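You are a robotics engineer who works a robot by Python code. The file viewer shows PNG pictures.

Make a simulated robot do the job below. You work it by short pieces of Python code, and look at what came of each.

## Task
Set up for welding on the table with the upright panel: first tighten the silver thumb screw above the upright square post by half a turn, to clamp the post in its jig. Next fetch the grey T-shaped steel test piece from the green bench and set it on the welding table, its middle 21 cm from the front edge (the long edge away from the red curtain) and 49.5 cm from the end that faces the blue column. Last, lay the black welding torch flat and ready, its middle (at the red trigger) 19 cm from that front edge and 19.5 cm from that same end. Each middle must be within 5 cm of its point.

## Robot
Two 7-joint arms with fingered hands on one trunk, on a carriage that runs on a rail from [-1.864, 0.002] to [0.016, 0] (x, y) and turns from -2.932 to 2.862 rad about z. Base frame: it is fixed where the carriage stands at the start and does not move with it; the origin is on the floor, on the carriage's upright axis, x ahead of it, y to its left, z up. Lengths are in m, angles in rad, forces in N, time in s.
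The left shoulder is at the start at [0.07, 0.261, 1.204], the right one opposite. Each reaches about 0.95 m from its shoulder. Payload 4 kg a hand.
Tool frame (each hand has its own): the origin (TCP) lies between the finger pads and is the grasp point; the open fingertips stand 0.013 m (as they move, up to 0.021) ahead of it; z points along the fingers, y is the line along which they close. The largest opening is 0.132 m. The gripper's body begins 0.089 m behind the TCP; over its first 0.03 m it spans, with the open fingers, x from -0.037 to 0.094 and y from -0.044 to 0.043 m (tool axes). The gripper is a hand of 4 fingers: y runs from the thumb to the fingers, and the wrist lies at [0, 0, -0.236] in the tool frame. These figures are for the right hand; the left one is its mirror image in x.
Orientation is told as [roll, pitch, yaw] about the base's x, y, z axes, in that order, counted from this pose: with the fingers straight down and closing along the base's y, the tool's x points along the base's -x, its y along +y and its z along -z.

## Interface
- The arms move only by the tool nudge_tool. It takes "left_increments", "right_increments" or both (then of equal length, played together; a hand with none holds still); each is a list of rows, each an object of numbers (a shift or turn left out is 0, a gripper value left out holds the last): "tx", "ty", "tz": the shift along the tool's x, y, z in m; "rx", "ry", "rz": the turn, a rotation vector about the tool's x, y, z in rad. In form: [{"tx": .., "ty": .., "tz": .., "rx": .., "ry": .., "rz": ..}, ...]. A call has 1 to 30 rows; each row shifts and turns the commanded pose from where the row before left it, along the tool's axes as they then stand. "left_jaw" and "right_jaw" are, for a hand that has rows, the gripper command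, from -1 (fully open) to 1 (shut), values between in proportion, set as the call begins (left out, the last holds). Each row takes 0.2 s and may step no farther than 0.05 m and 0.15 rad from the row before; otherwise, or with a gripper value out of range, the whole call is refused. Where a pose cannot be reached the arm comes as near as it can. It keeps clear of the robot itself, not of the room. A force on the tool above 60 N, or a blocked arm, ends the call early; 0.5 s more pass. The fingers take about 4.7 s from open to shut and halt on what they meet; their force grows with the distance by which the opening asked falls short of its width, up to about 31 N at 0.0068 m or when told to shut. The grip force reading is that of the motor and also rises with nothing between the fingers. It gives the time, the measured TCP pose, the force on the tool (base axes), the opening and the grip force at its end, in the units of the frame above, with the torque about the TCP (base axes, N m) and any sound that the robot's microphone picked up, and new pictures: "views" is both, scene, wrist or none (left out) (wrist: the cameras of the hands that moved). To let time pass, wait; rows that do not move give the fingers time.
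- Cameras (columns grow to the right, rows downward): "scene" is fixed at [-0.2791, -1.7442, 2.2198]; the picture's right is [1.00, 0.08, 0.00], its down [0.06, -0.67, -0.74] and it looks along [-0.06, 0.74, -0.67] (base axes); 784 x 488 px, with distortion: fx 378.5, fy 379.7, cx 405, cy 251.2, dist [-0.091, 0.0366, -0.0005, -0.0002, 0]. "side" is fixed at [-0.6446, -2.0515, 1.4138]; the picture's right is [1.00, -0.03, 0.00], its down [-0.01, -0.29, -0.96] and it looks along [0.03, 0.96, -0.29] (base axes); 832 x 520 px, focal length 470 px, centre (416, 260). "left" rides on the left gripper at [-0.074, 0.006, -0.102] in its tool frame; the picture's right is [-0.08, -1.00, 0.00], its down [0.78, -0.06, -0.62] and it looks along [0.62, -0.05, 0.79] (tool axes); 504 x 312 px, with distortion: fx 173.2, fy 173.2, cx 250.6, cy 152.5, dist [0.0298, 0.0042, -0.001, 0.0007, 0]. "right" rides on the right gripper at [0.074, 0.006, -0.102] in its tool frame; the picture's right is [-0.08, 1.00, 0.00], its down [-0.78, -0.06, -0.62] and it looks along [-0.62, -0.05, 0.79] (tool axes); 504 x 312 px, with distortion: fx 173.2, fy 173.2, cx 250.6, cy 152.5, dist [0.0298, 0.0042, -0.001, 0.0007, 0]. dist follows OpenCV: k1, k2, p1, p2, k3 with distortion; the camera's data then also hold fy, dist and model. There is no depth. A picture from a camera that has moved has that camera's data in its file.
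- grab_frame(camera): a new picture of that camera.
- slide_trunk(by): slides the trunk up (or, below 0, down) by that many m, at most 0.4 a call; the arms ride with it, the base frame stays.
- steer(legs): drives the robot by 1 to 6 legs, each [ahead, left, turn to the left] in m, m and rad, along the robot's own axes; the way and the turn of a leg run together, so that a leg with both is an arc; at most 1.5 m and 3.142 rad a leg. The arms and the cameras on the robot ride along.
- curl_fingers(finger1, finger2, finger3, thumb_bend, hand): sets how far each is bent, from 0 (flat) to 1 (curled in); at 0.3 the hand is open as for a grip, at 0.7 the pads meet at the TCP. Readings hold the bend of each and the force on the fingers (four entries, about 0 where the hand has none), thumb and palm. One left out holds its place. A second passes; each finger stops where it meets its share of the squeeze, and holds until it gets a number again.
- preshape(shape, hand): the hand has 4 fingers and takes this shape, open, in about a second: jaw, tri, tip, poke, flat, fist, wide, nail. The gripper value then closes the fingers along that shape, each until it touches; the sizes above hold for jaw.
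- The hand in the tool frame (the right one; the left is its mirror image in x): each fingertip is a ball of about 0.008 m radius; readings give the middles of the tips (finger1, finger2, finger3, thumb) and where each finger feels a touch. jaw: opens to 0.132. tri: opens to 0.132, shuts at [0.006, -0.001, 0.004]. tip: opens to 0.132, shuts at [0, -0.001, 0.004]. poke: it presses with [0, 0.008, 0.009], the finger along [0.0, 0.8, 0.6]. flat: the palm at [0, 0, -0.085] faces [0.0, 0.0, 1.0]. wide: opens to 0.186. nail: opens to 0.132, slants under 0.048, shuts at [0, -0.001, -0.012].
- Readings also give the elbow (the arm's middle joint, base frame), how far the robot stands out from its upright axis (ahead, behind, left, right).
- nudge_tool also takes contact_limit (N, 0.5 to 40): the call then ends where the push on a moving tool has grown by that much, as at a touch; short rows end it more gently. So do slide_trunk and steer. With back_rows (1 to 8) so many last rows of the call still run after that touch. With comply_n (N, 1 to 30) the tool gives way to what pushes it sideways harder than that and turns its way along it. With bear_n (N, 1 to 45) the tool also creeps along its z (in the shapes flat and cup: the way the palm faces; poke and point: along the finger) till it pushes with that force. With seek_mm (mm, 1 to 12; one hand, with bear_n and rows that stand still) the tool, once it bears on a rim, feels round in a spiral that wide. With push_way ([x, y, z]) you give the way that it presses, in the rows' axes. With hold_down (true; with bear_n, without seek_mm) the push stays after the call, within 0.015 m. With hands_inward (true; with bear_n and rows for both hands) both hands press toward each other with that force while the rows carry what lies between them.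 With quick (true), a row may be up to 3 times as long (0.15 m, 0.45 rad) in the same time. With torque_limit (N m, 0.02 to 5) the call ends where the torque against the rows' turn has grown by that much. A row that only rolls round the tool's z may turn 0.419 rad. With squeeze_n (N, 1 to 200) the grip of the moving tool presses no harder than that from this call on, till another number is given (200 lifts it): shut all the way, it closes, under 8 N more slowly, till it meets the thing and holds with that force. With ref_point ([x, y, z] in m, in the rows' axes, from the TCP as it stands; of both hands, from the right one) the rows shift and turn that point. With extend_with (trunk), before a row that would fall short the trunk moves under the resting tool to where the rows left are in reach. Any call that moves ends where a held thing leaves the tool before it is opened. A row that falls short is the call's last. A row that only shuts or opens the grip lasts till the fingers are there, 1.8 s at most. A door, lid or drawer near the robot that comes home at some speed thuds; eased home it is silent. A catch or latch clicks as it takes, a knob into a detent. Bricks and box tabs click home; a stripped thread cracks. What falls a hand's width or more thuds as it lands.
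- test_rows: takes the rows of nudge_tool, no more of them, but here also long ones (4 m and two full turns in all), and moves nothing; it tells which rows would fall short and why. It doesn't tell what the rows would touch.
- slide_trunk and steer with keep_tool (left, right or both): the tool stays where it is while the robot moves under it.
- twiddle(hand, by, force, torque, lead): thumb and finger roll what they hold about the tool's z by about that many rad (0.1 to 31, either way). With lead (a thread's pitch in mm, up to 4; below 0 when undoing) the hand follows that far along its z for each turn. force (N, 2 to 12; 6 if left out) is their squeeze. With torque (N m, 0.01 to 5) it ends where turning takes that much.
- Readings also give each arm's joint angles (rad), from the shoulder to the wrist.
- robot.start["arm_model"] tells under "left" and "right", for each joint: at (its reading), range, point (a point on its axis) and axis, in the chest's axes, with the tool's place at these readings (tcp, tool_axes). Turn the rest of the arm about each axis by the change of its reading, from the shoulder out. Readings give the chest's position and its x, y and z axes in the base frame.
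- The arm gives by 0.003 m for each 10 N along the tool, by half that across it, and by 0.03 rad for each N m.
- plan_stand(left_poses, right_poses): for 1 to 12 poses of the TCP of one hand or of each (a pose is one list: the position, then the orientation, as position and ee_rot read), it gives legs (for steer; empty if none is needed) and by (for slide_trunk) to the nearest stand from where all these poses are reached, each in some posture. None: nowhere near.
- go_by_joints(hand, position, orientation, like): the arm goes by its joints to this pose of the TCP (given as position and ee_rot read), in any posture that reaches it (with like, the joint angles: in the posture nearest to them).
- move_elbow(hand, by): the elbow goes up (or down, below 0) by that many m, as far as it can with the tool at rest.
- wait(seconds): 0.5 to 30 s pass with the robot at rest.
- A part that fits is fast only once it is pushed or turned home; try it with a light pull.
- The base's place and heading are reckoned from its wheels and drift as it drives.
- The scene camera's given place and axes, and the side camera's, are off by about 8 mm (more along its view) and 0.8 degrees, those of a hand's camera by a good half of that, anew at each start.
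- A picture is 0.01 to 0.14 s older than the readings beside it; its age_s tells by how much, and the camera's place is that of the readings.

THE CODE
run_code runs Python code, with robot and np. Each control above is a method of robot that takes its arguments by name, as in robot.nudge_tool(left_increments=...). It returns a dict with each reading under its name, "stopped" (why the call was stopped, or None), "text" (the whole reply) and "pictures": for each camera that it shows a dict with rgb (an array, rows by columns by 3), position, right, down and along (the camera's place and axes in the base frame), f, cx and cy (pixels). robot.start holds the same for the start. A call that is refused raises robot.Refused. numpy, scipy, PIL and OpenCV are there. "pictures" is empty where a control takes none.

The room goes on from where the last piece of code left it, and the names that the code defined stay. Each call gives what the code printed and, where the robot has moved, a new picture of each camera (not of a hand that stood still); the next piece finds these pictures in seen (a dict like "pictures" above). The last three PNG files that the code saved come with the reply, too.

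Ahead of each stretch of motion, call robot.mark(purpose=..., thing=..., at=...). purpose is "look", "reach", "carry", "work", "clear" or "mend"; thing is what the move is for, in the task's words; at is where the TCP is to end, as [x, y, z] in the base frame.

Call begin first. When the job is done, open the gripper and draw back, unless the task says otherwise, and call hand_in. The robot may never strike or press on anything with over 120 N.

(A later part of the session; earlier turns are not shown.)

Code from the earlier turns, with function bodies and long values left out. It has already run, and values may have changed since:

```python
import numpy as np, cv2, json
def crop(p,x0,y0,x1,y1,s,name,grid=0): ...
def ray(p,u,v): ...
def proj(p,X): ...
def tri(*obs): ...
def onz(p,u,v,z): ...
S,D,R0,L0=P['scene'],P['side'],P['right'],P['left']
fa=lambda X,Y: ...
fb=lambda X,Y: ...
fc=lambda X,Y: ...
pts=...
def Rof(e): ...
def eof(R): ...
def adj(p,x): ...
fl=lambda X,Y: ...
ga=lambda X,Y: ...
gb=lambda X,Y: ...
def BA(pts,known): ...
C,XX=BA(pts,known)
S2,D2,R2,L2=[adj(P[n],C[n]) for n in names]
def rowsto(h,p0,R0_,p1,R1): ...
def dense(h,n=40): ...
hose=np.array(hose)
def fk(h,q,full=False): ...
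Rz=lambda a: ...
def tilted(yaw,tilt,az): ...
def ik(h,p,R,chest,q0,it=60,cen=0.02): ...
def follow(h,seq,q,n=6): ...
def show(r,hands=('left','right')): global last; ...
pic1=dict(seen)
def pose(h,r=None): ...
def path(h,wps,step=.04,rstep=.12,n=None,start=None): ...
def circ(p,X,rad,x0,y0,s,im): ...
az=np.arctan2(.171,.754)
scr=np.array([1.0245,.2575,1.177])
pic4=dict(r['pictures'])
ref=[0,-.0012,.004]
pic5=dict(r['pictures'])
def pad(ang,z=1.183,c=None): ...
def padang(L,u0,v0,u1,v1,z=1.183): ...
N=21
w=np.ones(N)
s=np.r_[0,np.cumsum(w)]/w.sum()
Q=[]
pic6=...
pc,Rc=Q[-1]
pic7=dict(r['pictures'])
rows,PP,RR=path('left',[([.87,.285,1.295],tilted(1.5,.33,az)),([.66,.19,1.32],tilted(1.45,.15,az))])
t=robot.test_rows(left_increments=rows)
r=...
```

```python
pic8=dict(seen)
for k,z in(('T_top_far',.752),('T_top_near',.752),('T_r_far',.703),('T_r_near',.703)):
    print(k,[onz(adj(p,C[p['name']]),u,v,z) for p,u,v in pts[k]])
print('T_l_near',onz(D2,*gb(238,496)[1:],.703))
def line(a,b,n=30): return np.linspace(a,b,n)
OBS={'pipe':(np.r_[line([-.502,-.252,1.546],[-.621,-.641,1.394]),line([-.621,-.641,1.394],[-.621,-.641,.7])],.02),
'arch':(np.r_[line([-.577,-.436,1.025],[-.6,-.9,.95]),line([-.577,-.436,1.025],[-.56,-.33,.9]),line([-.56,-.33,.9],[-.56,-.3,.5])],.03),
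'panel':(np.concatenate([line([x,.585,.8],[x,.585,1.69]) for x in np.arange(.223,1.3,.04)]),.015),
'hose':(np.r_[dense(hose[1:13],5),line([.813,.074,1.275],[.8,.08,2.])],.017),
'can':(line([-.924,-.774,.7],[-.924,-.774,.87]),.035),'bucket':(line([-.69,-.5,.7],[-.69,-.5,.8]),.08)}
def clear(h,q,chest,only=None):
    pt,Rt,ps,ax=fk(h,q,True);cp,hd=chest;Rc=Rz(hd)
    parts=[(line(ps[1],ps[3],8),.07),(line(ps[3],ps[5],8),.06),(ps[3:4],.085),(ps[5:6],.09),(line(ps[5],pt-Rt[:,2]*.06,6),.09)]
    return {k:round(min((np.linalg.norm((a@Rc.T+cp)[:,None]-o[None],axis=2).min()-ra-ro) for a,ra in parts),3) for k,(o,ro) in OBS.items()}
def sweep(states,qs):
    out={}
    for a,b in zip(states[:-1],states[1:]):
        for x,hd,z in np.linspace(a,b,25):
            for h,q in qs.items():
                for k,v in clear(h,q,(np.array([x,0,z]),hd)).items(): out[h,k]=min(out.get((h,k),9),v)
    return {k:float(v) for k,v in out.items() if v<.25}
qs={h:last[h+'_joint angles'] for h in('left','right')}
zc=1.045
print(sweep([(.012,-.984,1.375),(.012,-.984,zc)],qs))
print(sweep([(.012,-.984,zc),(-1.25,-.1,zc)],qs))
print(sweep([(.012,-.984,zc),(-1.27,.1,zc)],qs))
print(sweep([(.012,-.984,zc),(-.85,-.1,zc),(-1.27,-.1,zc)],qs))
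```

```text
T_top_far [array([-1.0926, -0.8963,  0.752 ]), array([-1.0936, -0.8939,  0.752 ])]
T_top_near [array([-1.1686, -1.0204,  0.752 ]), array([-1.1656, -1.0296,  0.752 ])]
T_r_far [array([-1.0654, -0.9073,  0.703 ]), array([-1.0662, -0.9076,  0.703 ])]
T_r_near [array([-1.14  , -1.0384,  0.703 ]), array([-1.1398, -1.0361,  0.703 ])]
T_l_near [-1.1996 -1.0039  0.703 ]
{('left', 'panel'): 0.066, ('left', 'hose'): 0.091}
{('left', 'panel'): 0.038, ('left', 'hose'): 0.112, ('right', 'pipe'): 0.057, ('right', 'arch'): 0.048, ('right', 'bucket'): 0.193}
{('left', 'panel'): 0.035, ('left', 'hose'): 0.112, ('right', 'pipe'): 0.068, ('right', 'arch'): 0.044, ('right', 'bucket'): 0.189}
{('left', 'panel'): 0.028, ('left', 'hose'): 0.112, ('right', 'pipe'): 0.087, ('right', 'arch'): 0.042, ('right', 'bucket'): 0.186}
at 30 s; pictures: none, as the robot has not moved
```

```python
crop(pic1['left'],350,60,504,260,5,'a.png',10)
crop(L0,380,60,504,312,4,'b.png',10)
crop(pic1['right'],0,0,200,200,4,'c.png',10)
for X in([-.577,-.436,1.025],[-.56,-.33,.9],[-.56,-.3,.5],[-.56,-.4,.7],[-.55,-.383,.7],[-1.205,-.383,.7],[-.502,-.252,1.546]):
    print(X,proj(pic1['left'],X).round(0),proj(L0,X).round(0),proj(S2,X).round(0),proj(D2,X).round(0))
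```

```text
[-0.577, -0.436, 1.025] [[517. 193.]] [[368. 251.]] [[360. 253.]] [[424. 234.]]
[-0.56, -0.33, 0.9] [[452. 182.]] [[343. 230.]] [[368. 258.]] [[427. 259.]]
[-0.56, -0.3, 0.5] [[392. 141.]] [[320. 185.]] [[373. 304.]] [[427. 350.]]
[-0.56, -0.4, 0.7] [[434. 149.]] [[341. 205.]] [[369. 294.]] [[428. 315.]]
[-0.55, -0.383, 0.7] [[430. 150.]] [[339. 204.]] [[371. 292.]] [[431. 313.]]
[-1.205, -0.383, 0.7] [[471. 196.]] [[314. 244.]] [[254. 284.]] [[259. 316.]]
[-0.502, -0.252, 1.546] [[783. 481.]] [[413. 404.]] [[377. 132.]] [[442.  80.]]
at 30 s; pictures: a.png, b.png, c.png
```

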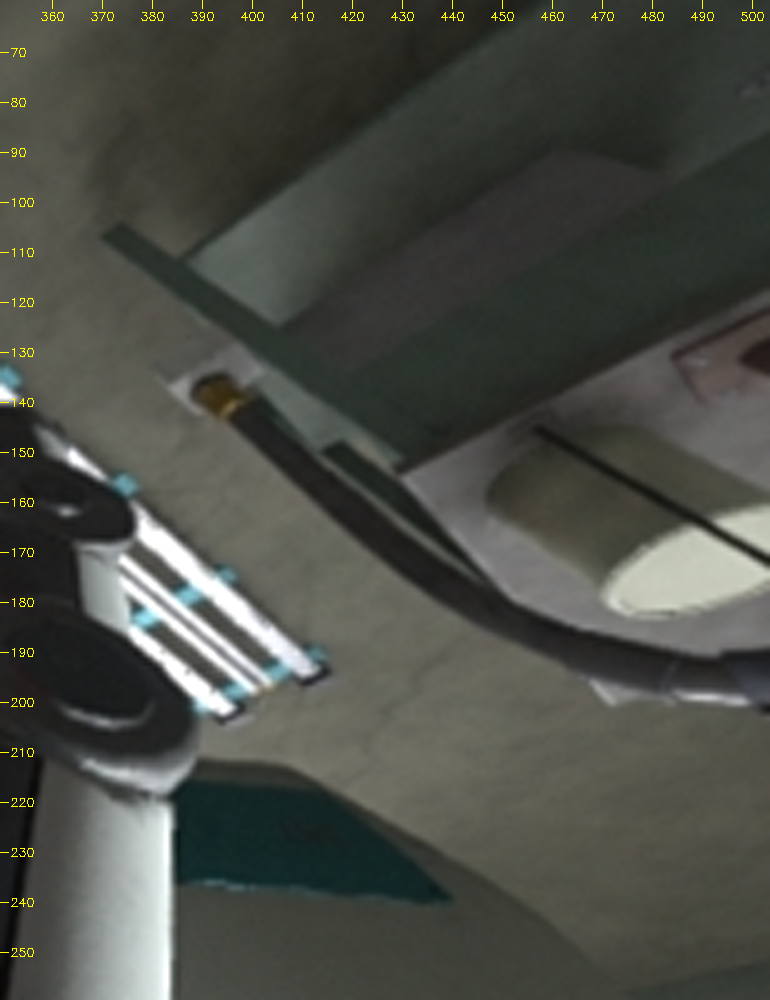

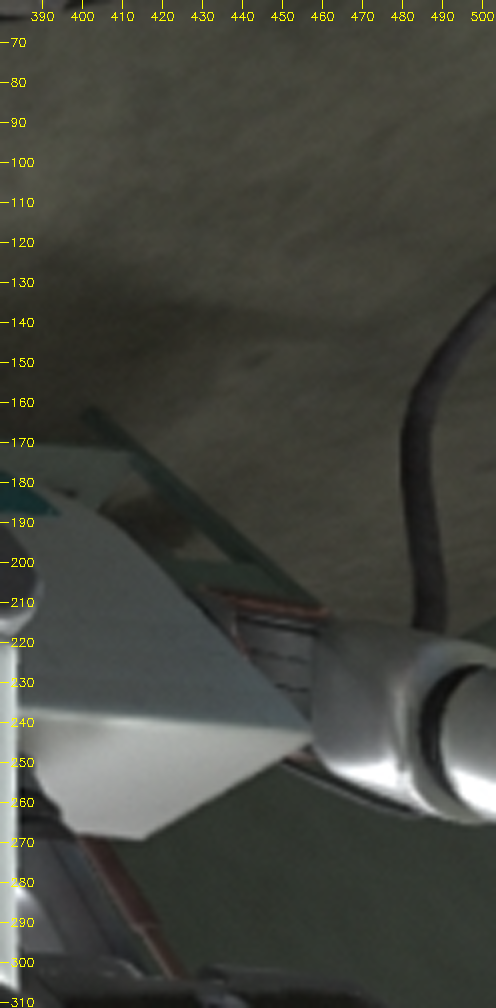

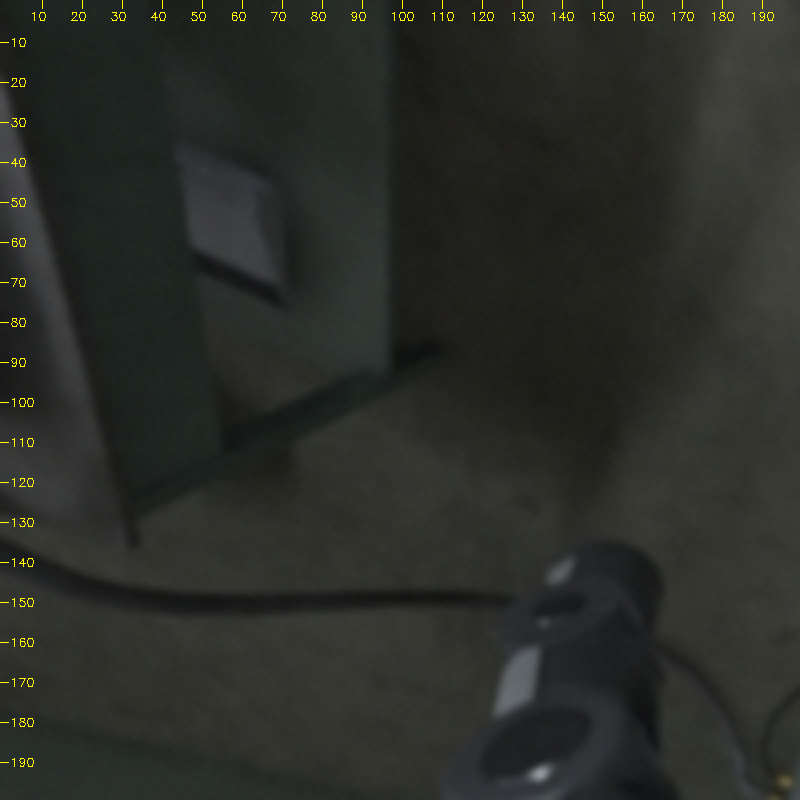

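```python
def onx(p,u,v,x):
    o,d=ray(p,u,v);return (o+d*(x-o[0])/d[0]).round(3)
Lb=adj(pic1['left'],C['left'])
arch=np.array([onx(Lb,u,v,-.578) for u,v in[(394,139),(415,159),(435,175),(452,184),(470,191),(485,194),(503,194.5)]]+[[-.577,-.436,1.025],[-.58,-.55,1.05],[-.6,-.9,.95]]);print(arch)
OBS['arch']=(dense(arch,5),.025)
for zc in(1.045,1.08,1.10):
  print(zc)
  print(sweep([(.012,-.984,zc),(-.2,-.984,zc),(-.75,-.1,zc),(-1.27,-.1,zc)],qs))
  print(sweep([(.012,-.984,zc),(-.25,-.92,zc),(-1.27,0,zc)],qs))
zc=1.07
cT=(np.array([-1.27,0,zc]),-.1)
pr,Rr=fk('right',qs['right']);pr=Rz(-.1)@pr+cT[0];Rr=Rz(-.1)@Rr
aT=np.arctan2(-1.025+.895,-1.167+1.093);Tg=np.array([-1.130,-.960,.737]);print(aT)
seq=[(pr,Rr,cT),([-.87,-.48,1.07],tilted(-.9,.1,-.9),cT),([-1.03,-.76,.98],tilted(-1.7,.22,-1.7),cT),(Tg+[.01,.02,.12],tilted(aT,.3,aT),cT),(Tg,tilted(aT,.3,aT),cT)]
q=follow('right',seq,np.array(qs['right']));print(clear('right',q,cT))
```

```text
[[-0.578 -0.328  0.46 ]
 [-0.578 -0.317  0.672]
 [-0.578 -0.319  0.812]
 [-0.578 -0.335  0.888]
 [-0.578 -0.357  0.947]
 [-0.578 -0.382  0.979]
 [-0.578 -0.417  1.002]
 [-0.577 -0.436  1.025]
 [-0.58  -0.55   1.05 ]
 [-0.6   -0.9    0.95 ]]
1.045
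{('left', 'panel'): 0.066, ('left', 'hose'): 0.112, ('right', 'pipe'): 0.087, ('right', 'arch'): 0.037, ('right', 'bucket'): 0.187}
{('left', 'panel'): 0.053, ('left', 'hose'): 0.112, ('right', 'pipe'): 0.055, ('right', 'arch'): 0.049, ('right', 'bucket'): 0.196}
1.08
{('left', 'panel'): 0.066, ('left', 'hose'): 0.109, ('right', 'pipe'): 0.055, ('right', 'arch'): 0.059, ('right', 'bucket'): 0.213}
{('left', 'panel'): 0.053, ('left', 'hose'): 0.109, ('right', 'pipe'): 0.023, ('right', 'arch'): 0.075, ('right', 'bucket'): 0.222}
1.1
{('left', 'panel'): 0.066, ('left', 'hose'): 0.107, ('right', 'pipe'): 0.036, ('right', 'arch'): 0.073, ('right', 'bucket'): 0.229}
{('left', 'panel'): 0.053, ('left', 'hose'): 0.107, ('right', 'pipe'): 0.004, ('right', 'arch'): 0.091, ('right', 'bucket'): 0.237}
-2.088284067769006
[-0.87 -0.48  1.07] [ 2.39  1.26 -1.78  2.11  1.99 -1.93  0.11] err 0.0 elbow [-1.16 -0.62  1.17] wrist [-0.88 -0.46  1.31]
[-1.03 -0.76  0.98] [ 1.63  1.83 -1.25  1.94  1.47 -1.96  0.08] err 0.0435 elbow [-1.33 -0.63  1.08] wrist [-1.02 -0.71  1.21]
[-1.12  -0.94   0.857] [ 1.28  1.82 -1.4   1.37  1.36 -1.47  0.  ] err 0.0 elbow [-1.32 -0.63  1.09] wrist [-1.09 -0.88  1.08]
[-1.13  -0.96   0.737] [ 1.1   1.71 -1.61  1.21  1.5  -1.1   0.  ] err 0.0 elbow [-1.28 -0.64  1.08] wrist [-1.1  -0.9   0.96]
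{'pipe': np.float64(0.43), 'arch': np.float64(0.381), 'panel': np.float64(1.596), 'hose': np.float64(1.782), 'can': np.float64(0.105), 'bucket': np.float64(0.422)}
at 30 s; pictures: none, as the robot has not moved
```

```python
def legs_for(states):
    L=[]
    for (x0,h0),(x1,h1) in zip(states[:-1],states[1:]):
        d=h1-h0;m=(h0+h1)/2;ln=(x1-x0)/np.sinc(d/2/np.pi)
        L.append([float(ln*np.cos(m)),float(-ln*np.sin(m)),float(d)])
    return L
robot.mark(purpose='reach',thing='grey T-shaped steel test piece',at=Tg.tolist())
r=robot.slide_trunk(by=-.305);show(r)
if not r['stopped']:
    L=legs_for([(.012,-.984),(-.2,-.97),(-.75,-.1),(-1.27,-.1)]);print(L)
    r=robot.steer(legs=L);show(r);print(r['text'][-300:])
```

```text
t 34.6 stopped None base [0.0122, -0.0004, -0.984] chest [0.013, -0.0004, 1.0698]
left {'position': [0.658, 0.1885, 1.014], 'ee_rot': [-0.145, -0.045, 1.453], 'force': [0.2, 0.6, -0.1], 'wrist_torque': [-0.02, 0.04, 0.02], 'finger_gap': 0.1311, 'grasp_force': 0.0, 'finger forces': [0.0, 0.0, 0.1, 0.0, 0.1, 0.1], 'joint angles': [1.131, 2.365, -0.843, 2.293, 1.929, -1.606, -2.222], 'elbow': [0.3814, 0.4192, 1.1963]}
right {'position': [0.2443, -0.4272, 1.1154], 'ee_rot': [0.0, -0.001, -0.985], 'force': [-0.1, 0.2, 0.9], 'wrist_torque': [0.01, 0.0, -0.01], 'finger_gap': 0.1322, 'grasp_force': 0.0, 'finger forces': [0.0, 0.0, 0.0, 0.0, 0.0, 0.0], 'joint angles': [2.311, 0.332, -1.648, 1.738, 2.286, -1.623, -0.171], 'elbow': [-0.0902, -0.4789, 1.3129]}
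[[-0.1186174127571633, -0.17571181941839936, 0.014000000000000012], [-0.48840576522673984, -0.2894552870259775, 0.87], [-0.5174021659445734, -0.051913376656350645, 0.0]]
t 42.1 stopped None base [-1.2672, 0.0044, -0.098] chest [-1.2712, 0.0016, 1.0699]
left {'position': [-1.0086, 0.6209, 1.0132], 'ee_rot': [-0.145, -0.045, 2.341], 'force': [0.3, 0.7, 0.1], 'wrist_torque': [0.0, -0.01, 0.01], 'finger_gap': 0.1311, 'grasp_force': 0.0, 'finger forces': [0.0, 0.0, 0.0, 0.1, 0.0, 0.1], 'joint angles': [1.131, 2.365, -0.843, 2.293, 1.929, -1.604, -2.222], 'elbow': [-1.3605, 0.5519, 1.1921]}
right {'position': [-0.7936, -0.0908, 1.1134], 'ee_rot': [0.001, -0.002, -0.1], 'force': [-1.0, 0.2, -0.9], 'wrist_torque': [-0.01, -0.03, -0.02], 'finger_gap': 0.1322, 'grasp_force': 0.1, 'finger forces': [0.0, 0.0, 0.0, 0.1, 0.0, 0.0], 'joint angles': [2.311, 0.333, -1.648, 1.74, 2.286, -1.623, -0.171], 'elbow': [-0.9661, -0.3829, 1.3139]}
elbow: [-0.9661, -0.3829, 1.3139]
trunk travel left (down, up): [-0.548, 0.392]
robot x, y, heading: [-1.2672, 0.0044, -0.098]
stands out: [1.501, 0.811, 0.715, 0.414]
chest position: [-1.2712, 0.0016, 1.0699]
chest axes: [[0.9952, -0.0981, 0.0004], [0.0981, 0.9952, 0.0001], [-0.0004, -0.0001, 1.0]]
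at 42 s; pictures: scene, right, left, side
```

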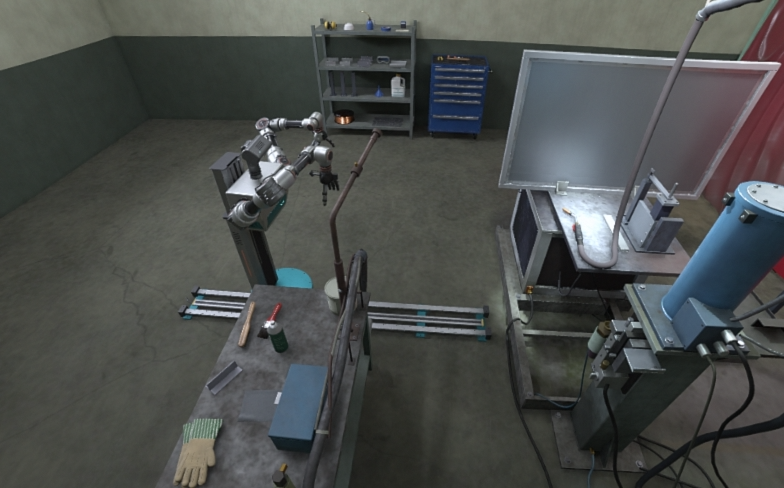

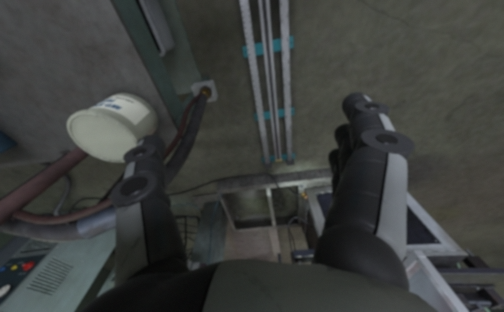

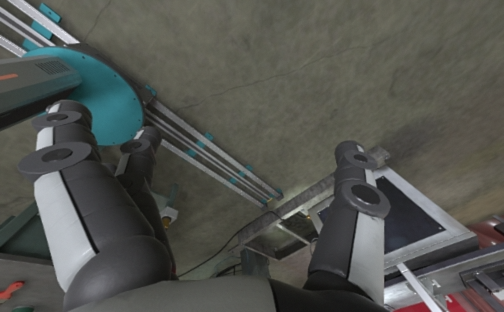

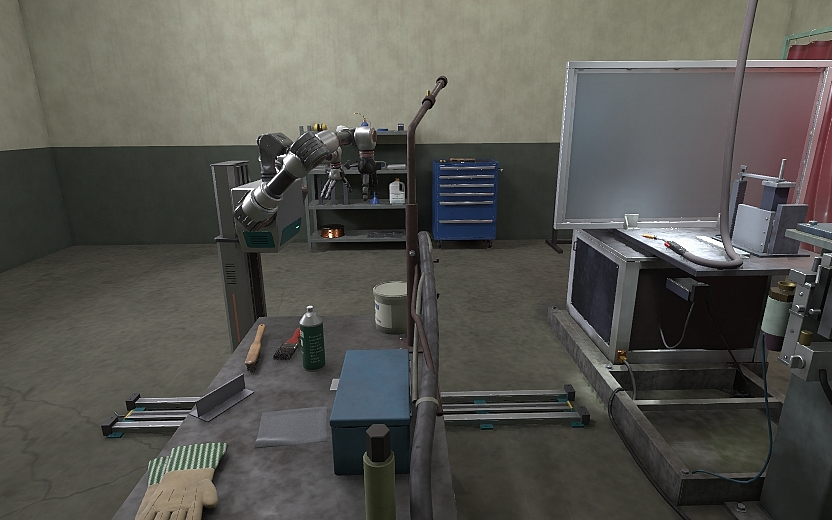

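```python
r9=last;pcar,Rcar=pose('right')
RT=tilted(aT,.3,aT)
rows,PP,RR=path('right',[([-.875,-.45,1.06],tilted(-.85,.15,-.85)),([-1.045,-.77,.965],tilted(-1.65,.28,-1.65)),(Tg+[.012,.021,.085],RT)],step=.042)
t=robot.test_rows(right_increments=rows);print(len(rows),t['text'])
if t['text'].startswith('every'):
    robot.mark(purpose='reach',thing='grey T-shaped steel test piece',at=Tg.tolist())
    r=robot.nudge_tool(right_increments=rows,right_jaw=0.1,views='both');show(r,['right'])
    pic10=dict(r['pictures']);pic10['side']=robot.grab_frame(camera='side')['pictures']['side']
    p,R=pose('right');T=np.array(r['right_fingertips'])@R.T+p
    print(T.round(3),proj(S2,T).round(1),proj(D2,T).round(1),proj(pic10['right'],T).round(1))
    print(proj(pic10['right'],[[-1.093,-.895,.752],[-1.167,-1.025,.752]]))
    crop(pic10['right'],170,0,340,200,5,'a.png',10)
    crop(pic10['side'],160,320,280,430,9,'b.png',10)
    crop(pic10['scene'],170,320,260,405,11,'c.png',10)
```

```text
26 right hand would fall short: row 14, 15, 16, 17, 18, 19, 20 (row 14: joint 1, 6 at its end (1 is at the shoulder); short by 0.039 m and 0.087 rad; another posture of the arm reaches the last pose; with extend_with the robot looks for a place from which the rows are in reach)
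right fingertips at the last pose, as now bent (base frame): [[-1.045, -0.957, 0.812], [-1.056, -0.976, 0.819], [-1.067, -0.995, 0.826], [-1.185, -0.902, 0.82]]
at 42 s; pictures: scene, side
```

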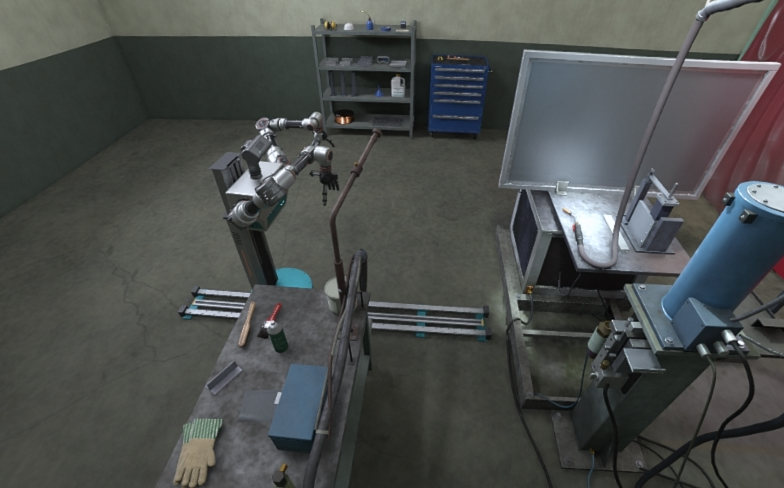

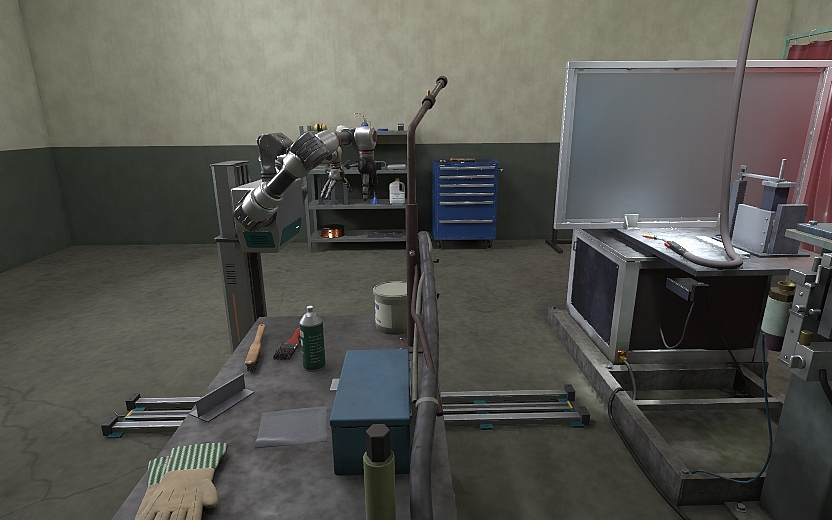

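```python
cands={}
for z1,z2,t1,t2,x2 in [(1.0,.95,.3,.5,-1.05),(.98,.93,.4,.6,-1.07),(.96,.90,.3,.45,-1.09),(.96,.90,.5,.6,-1.09),(1.02,.97,.5,.7,-1.05),(.94,.88,.2,.3,-1.1)]:
    rows,PP,RR=path('right',[([-.90,-.45,z1],tilted(-.85,t1,-.85)),([x2,-.77,z2],tilted(-1.7,t2,-1.5)),(Tg+[.012,.021,.085],RT)],step=.042,rstep=.125)
    if len(rows)>30: continue
    t=robot.test_rows(right_increments=rows);cands[z1,z2,t1,t2,x2]=(rows,PP,RR)
    hp=np.concatenate([np.array([[0,.075,0],[0,-.075,0],[.08,0,-.1],[0,0,0]])@R.T+p for p,R in zip(PP,RR)])
    print((z1,z2,t1,t2,x2),len(rows),{k:round(float(np.linalg.norm(hp[:,None]-OBS[k][0][None],axis=2).min()-OBS[k][1]),3) for k in('can','bucket','arch')},t['text'].split('\n')[0])
```

```text
(1.0, 0.95, 0.3, 0.5, -1.05) 26 {'can': 0.066, 'bucket': 0.182, 'arch': 0.232} right hand would fall short: row 12 (row 12: joint 1, 4 at its end (1 is at the shoulder); short by 0.01 m and 0.035 rad; another posture of the arm reaches the last pose; with extend_with the robot looks for a place from which the rows are in reach)
(0.98, 0.93, 0.4, 0.6, -1.07) 26 {'can': 0.064, 'bucket': 0.169, 'arch': 0.226} right hand would fall short: row 10, 11, 12, 13, 14 (row 10: joint 3, 4 at its end (1 is at the shoulder); short by 0.039 m and 0.087 rad; another posture of the arm reaches the last pose; with extend_with the robot looks for a place from which the rows are in reach)
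(0.96, 0.9, 0.3, 0.45, -1.09) 26 {'can': 0.062, 'bucket': 0.156, 'arch': 0.221} right hand would fall short: row 11, 12, 13, 14 (row 11: joint 3, 4 at its end (1 is at the shoulder); short by 0.039 m and 0.087 rad; another posture of the arm reaches the last pose; with extend_with the robot looks for a place from which the rows are in reach)
(0.96, 0.9, 0.5, 0.6, -1.09) 26 {'can': 0.063, 'bucket': 0.157, 'arch': 0.221} right hand would fall short: row 9, 10, 11, 12, 13, 14, 15 (row 9: joint 3, 4 at its end (1 is at the shoulder); short by 0.039 m and 0.087 rad; another posture of the arm reaches the last pose; with extend_with the robot looks for a place from which the rows are in reach)
(1.02, 0.97, 0.5, 0.7, -1.05) 26 {'can': 0.084, 'bucket': 0.199, 'arch': 0.234} right hand would fall short: row 9, 10, 11, 12, 13, 15 (row 9: joint 1, 4 at its end (1 is at the shoulder); short by 0.02 m and 0.052 rad; another posture of the arm reaches the last pose; with extend_with the robot looks for a place from which the rows are in reach)
(0.94, 0.88, 0.2, 0.3, -1.1) 26 {'can': 0.063, 'bucket': 0.145, 'arch': 0.217} right hand would fall short: row 12, 13 (row 12: joint 4 at its end (1 is at the shoulder); short by 0.011 m and 0.017 rad; another posture of the arm reaches the last pose; with extend_with the robot looks for a place from which the rows are in reach)
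at 42 s; pictures: scene, side
```

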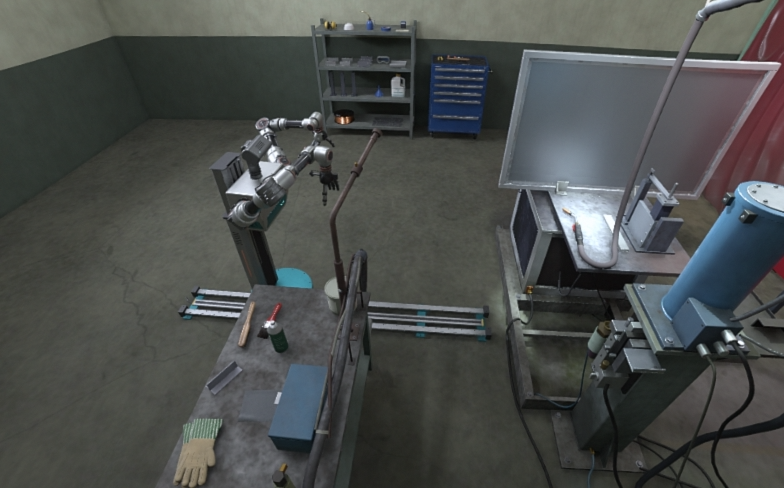

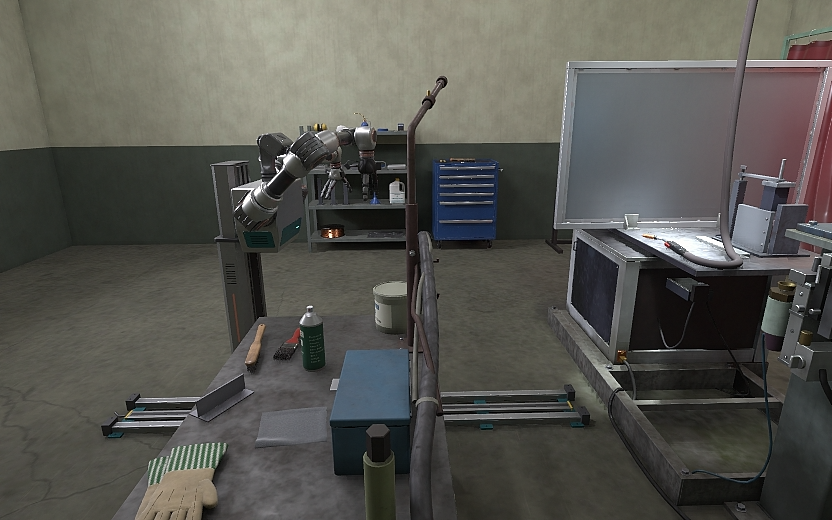

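```python
cands={}
for key in [(-.83,-.47,1.02,.35,-.99,-.80,.99,.55),(-.84,-.47,1.0,.3,-1.02,-.80,.97,.5),(-.83,-.47,1.02,.45,-.98,-.82,.99,.7),(-.87,-.45,.96,.1,-1.08,-.77,.89,.25),(-.86,-.45,.99,.25,-1.05,-.78,.94,.45),(-.88,-.44,.93,.05,-1.1,-.75,.86,.15)]:
    x1,y1,z1,t1,x2,y2,z2,t2=key
    rows,PP,RR=path('right',[([x1,y1,z1],tilted(-.85,t1,-.7)),([x2,y2,z2],tilted(-1.7,t2,-1.3)),(Tg+[.012,.021,.085],RT)],step=.042,rstep=.125)
    if len(rows)>30: continue
    t=robot.test_rows(right_increments=rows);cands[key]=(rows,PP,RR)
    hp=np.concatenate([np.array([[0,.075,0],[0,-.075,0],[.08,0,-.1],[0,0,0]])@R.T+p for p,R in zip(PP,RR)])
    print(key,len(rows),{k:round(float(np.linalg.norm(hp[:,None]-OBS[k][0][None],axis=2).min()-OBS[k][1]),3) for k in('can','bucket','arch','pipe')},t['text'].split('\n')[0])
```

```text
(-0.83, -0.47, 1.02, 0.35, -0.99, -0.8, 0.99, 0.55) 27 {'can': 0.098, 'bucket': 0.165, 'arch': 0.17, 'pipe': 0.182} every row is in reach
(-0.84, -0.47, 1.0, 0.3, -1.02, -0.8, 0.97, 0.5) 26 {'can': 0.085, 'bucket': 0.152, 'arch': 0.175, 'pipe': 0.201} every row is in reach
(-0.83, -0.47, 1.02, 0.45, -0.98, -0.82, 0.99, 0.7) 27 {'can': 0.102, 'bucket': 0.166, 'arch': 0.171, 'pipe': 0.174} every row is in reach
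(-0.87, -0.45, 0.96, 0.1, -1.08, -0.77, 0.89, 0.25) 26 {'can': 0.048, 'bucket': 0.135, 'arch': 0.195, 'pipe': 0.257} every row is in reach
(-0.86, -0.45, 0.99, 0.25, -1.05, -0.78, 0.94, 0.45) 26 {'can': 0.064, 'bucket': 0.154, 'arch': 0.193, 'pipe': 0.236} every row is in reach
(-0.88, -0.44, 0.93, 0.05, -1.1, -0.75, 0.86, 0.15) 26 {'can': 0.066, 'bucket': 0.126, 'arch': 0.2, 'pipe': 0.279} every row is in reach
at 42 s; pictures: scene, side
```

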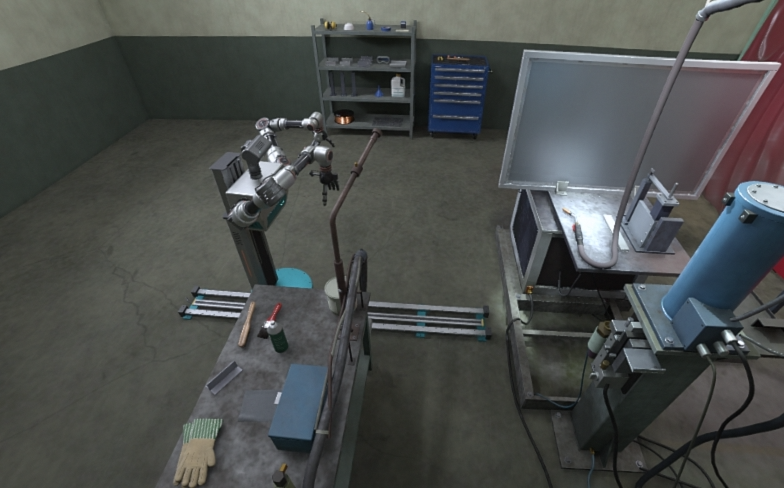

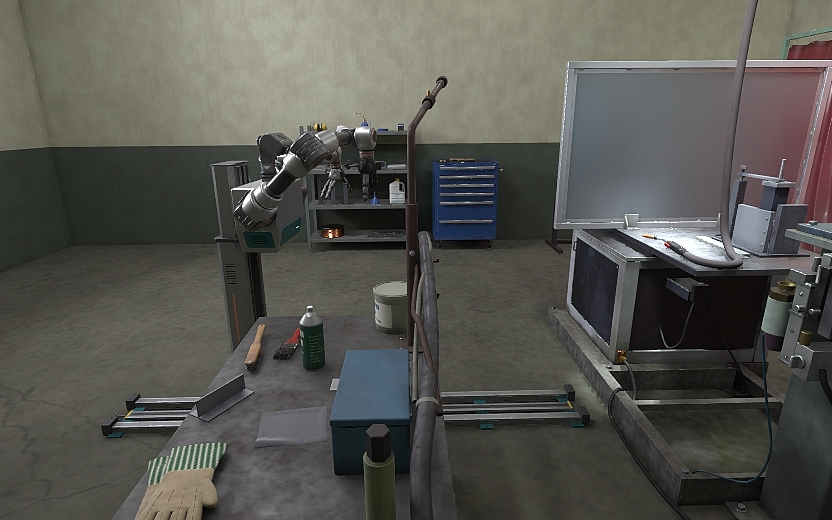

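```python
rows,PP,RR=cands[(-.84,-.47,1.0,.3,-1.02,-.80,.97,.5)]
robot.mark(purpose='reach',thing='grey T-shaped steel test piece',at=Tg.tolist())
r=robot.nudge_tool(right_increments=rows,right_jaw=0.1,views='both');show(r,['right'])
pic10=dict(r['pictures']);pic10['side']=robot.grab_frame(camera='side')['pictures']['side'];r10=r
p,R=pose('right');T=np.array(r['right_fingertips'])@R.T+p
print(T.round(3),proj(S2,T).round(1),proj(D2,T).round(1),proj(pic10['right'],T).round(1))
print(proj(pic10['right'],[[-1.093,-.895,.752],[-1.167,-1.025,.752]]))
crop(pic10['right'],170,0,340,200,5,'a.png',10)
crop(pic10['side'],160,320,280,430,9,'b.png',10)
crop(pic10['scene'],170,320,260,405,11,'c.png',10)
```

```text
t 48.5 stopped None base [-1.2674, 0.0044, -0.098] chest [-1.271, 0.0017, 1.0698]
right {'position': [-1.1181, -0.9391, 0.823], 'ee_rot': [-0.001, -0.301, -2.085], 'force': [-0.6, 0.5, 0.7], 'wrist_torque': [0.0, -0.01, -0.01], 'finger_gap': 0.0587, 'grasp_force': 0.1, 'finger forces': [0.0, 0.0, 0.0, 0.0, 0.0, 0.1], 'joint angles': [2.021, 1.824, -1.976, 1.351, 1.155, -1.569, -0.037], 'elbow': [-1.3152, -0.6248, 1.0312]}
[[-1.076 -0.939  0.812]
 [-1.087 -0.959  0.818]
 [-1.098 -0.978  0.824]
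 [-1.153 -0.921  0.819]] [[229.8 362.1]
 [225.  365.1]
 [220.2 367.9]
 [214.  355.8]] [[241.7 361.6]
 [234.6 363.3]
 [227.2 364.9]
 [214.1 356.2]] [[305.9 110.2]
 [302.3 139.8]
 [298.5 162.3]
 [200.9 147.2]]
[[244.90669132  24.0928383 ]
 [255.28991522 148.12908706]]
at 49 s; pictures: scene, right, side, a.png, b.png, c.png
```

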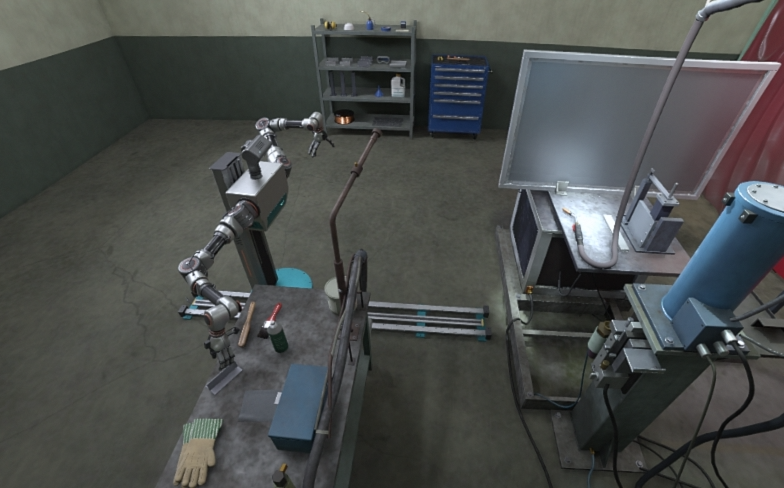

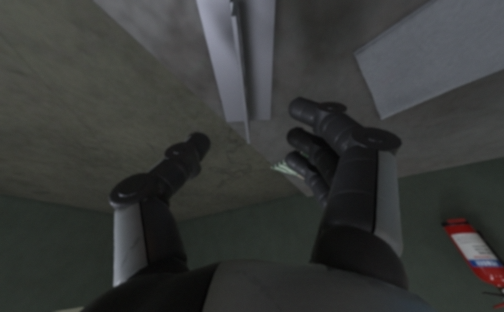

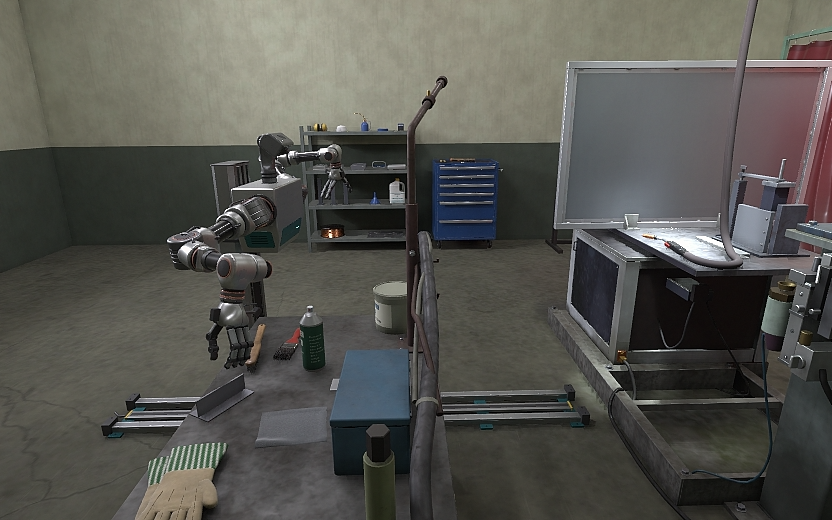

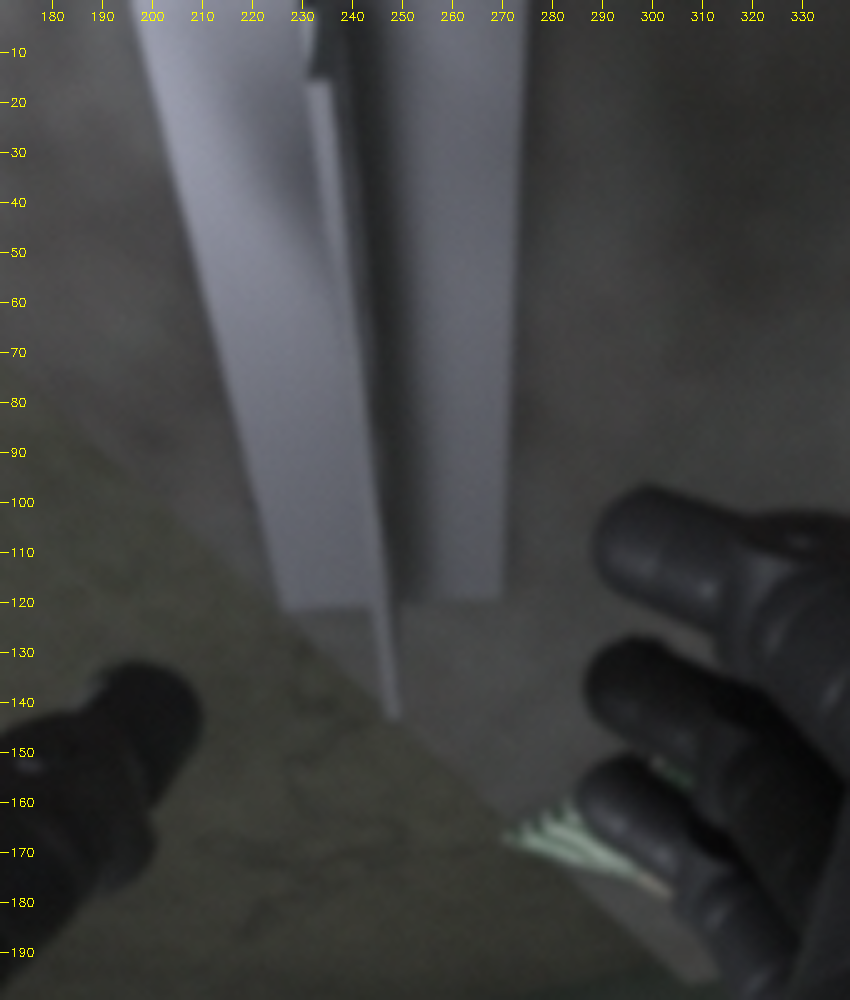

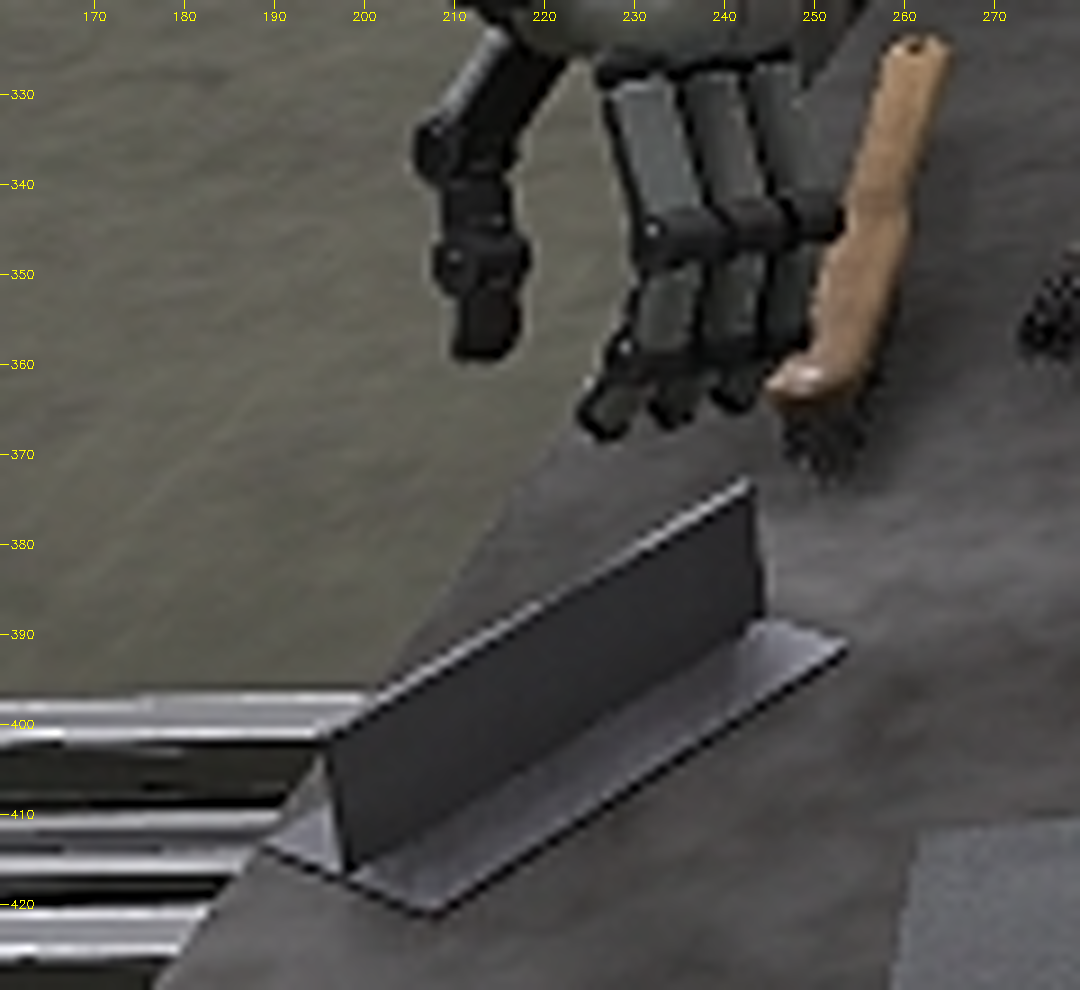

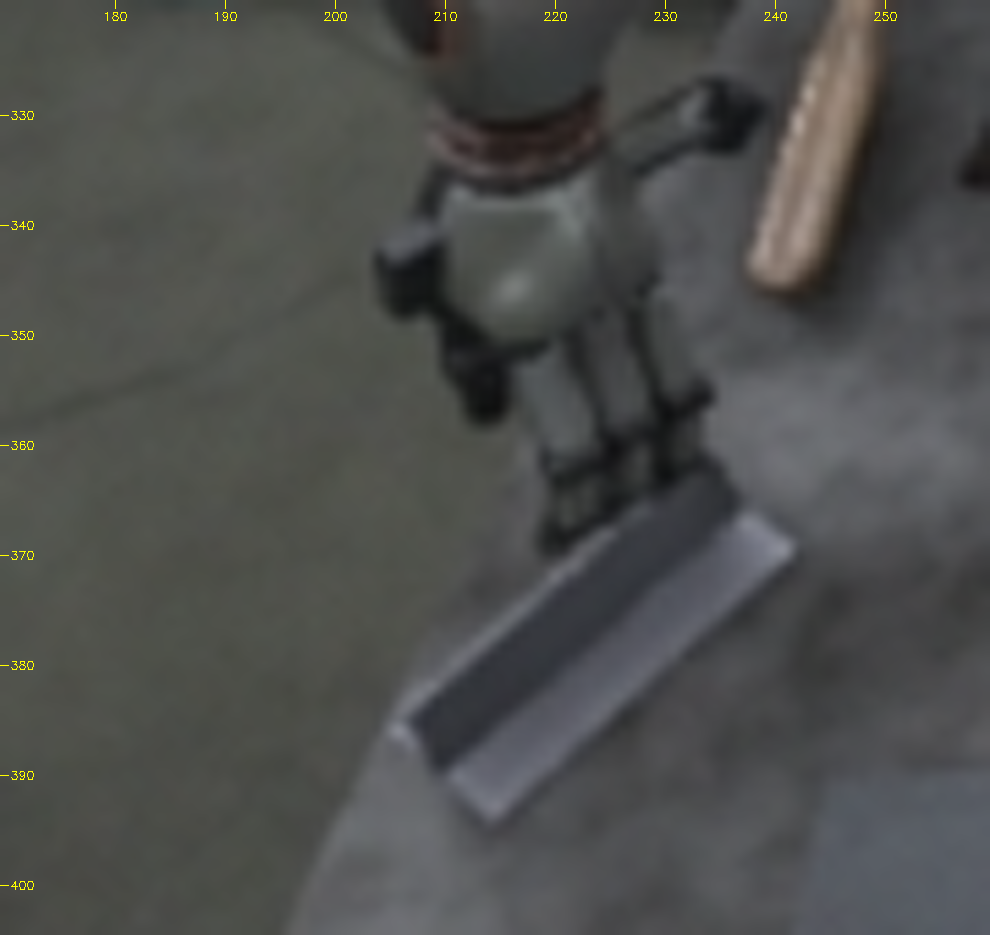

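```python
CR=C['right'].copy();CR[3:]=[.003,.0022,-.001]
Ra=adj(pic10['right'],CR);print(proj(Ra,T).round(1))
a=tri((Ra,233.3,15.5),(D2,242.6+.5,373.0));b=tri((Ra,248.3,143.3),(D2,195.6+.5,401.5));print(a,b)
print(tri((Ra,269.5,119),(D2,208.3,420.8)),tri((Ra,226,122),(D2,189.3,413.7)))
a=onz(Ra,233.3,15.5,.752);b=onz(Ra,248.3,143.3,.752);print(a,b,(a+b)/2,np.arctan2(*(b-a)[[1,0]]),np.linalg.norm(b-a))
```

```text
[[301.2 107.7]
 [298.  137.3]
 [294.6 160. ]
 [197.4 144.2]]
(array([-1.0957, -0.8892,  0.7494]), [0.0005, 0.0005]) (array([-1.1703, -1.0185,  0.7474]), [0.001, 0.001])
(array([-1.1404, -1.0345,  0.7022]), [0.0012, 0.0012]) (array([-1.2012, -1.0014,  0.7014]), [0.0012, 0.0012])
[-1.0956 -0.8888  0.752 ] [-1.1683 -1.0143  0.752 ] [-1.13195 -0.95155  0.752  ] -2.0958433389396864 0.14503634027373963
at 49 s; pictures: none, as the robot has not moved
```

```python
aT=-2.095;RT=tilted(aT,.3,aT);Tg=np.array([-1.1318,-.9532,.734])
rows,PP,RR=path('right',[(Tg+[.002,.002,.04],RT),(Tg,RT)],step=.02)
robot.mark(purpose='reach',thing='grey T-shaped steel test piece',at=Tg.tolist())
r=robot.nudge_tool(right_increments=rows,right_jaw=0.6);show(r,['right'])
if not r['stopped'] and max(r['right_finger forces'])<1.5:
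    r=robot.nudge_tool(right_increments=[{'tx':0.}]*2,right_jaw=1,views='wrist');show(r,['right']);print(r['right_fingertips'],r.get('right_touch'))
    r11=r;pic11=dict(r['pictures']);pic11['side']=robot.grab_frame(camera='side')['pictures']['side']
    crop(pic11['side'],160,320,280,430,9,'b.png',10)
```

```text
t 50.5 stopped None base [-1.2674, 0.0044, -0.098] chest [-1.271, 0.0017, 1.0701]
right {'position': [-1.1322, -0.9528, 0.733], 'ee_rot': [-0.003, -0.3, -2.093], 'force': [0.7, 0.1, 0.2], 'wrist_torque': [0.0, 0.0, -0.01], 'finger_gap': 0.0272, 'grasp_force': 0.1, 'finger forces': [0.0, 0.0, 0.0, 0.0, 0.0, 0.1], 'joint angles': [1.99, 1.787, -2.243, 1.237, 1.26, -1.281, -0.007], 'elbow': [-1.3073, -0.6295, 1.0312]}
t 53.1 stopped None base [-1.2674, 0.0044, -0.098] chest [-1.2711, 0.0006, 1.0703]
right {'position': [-1.133, -0.9531, 0.7335], 'ee_rot': [0.0, -0.301, -2.095], 'force': [0.0, 0.4, -1.4], 'wrist_torque': [0.0, -0.03, 0.0], 'finger_gap': 0.0017, 'grasp_force': 31.0, 'finger forces': [9.3, 8.4, 9.0, 0.0, 27.1, 0.0], 'joint angles': [1.99, 1.789, -2.239, 1.237, 1.258, -1.281, -0.009], 'elbow': [-1.3067, -0.6254, 1.0304]}
[[0.0224, 0.0079, 0.0045], [0.0001, 0.0085, 0.0039], [-0.0234, 0.0081, 0.0042], [-0.0007, -0.0081, 0.003]] [[0.0235, 0.0025, 0.0051], [-0.0001, 0.0041, 0.0033], [-0.023, 0.0032, 0.0036], [-0.0002, -0.0012, 0.003]]
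at 53 s; pictures: scene, right, side, b.png
```

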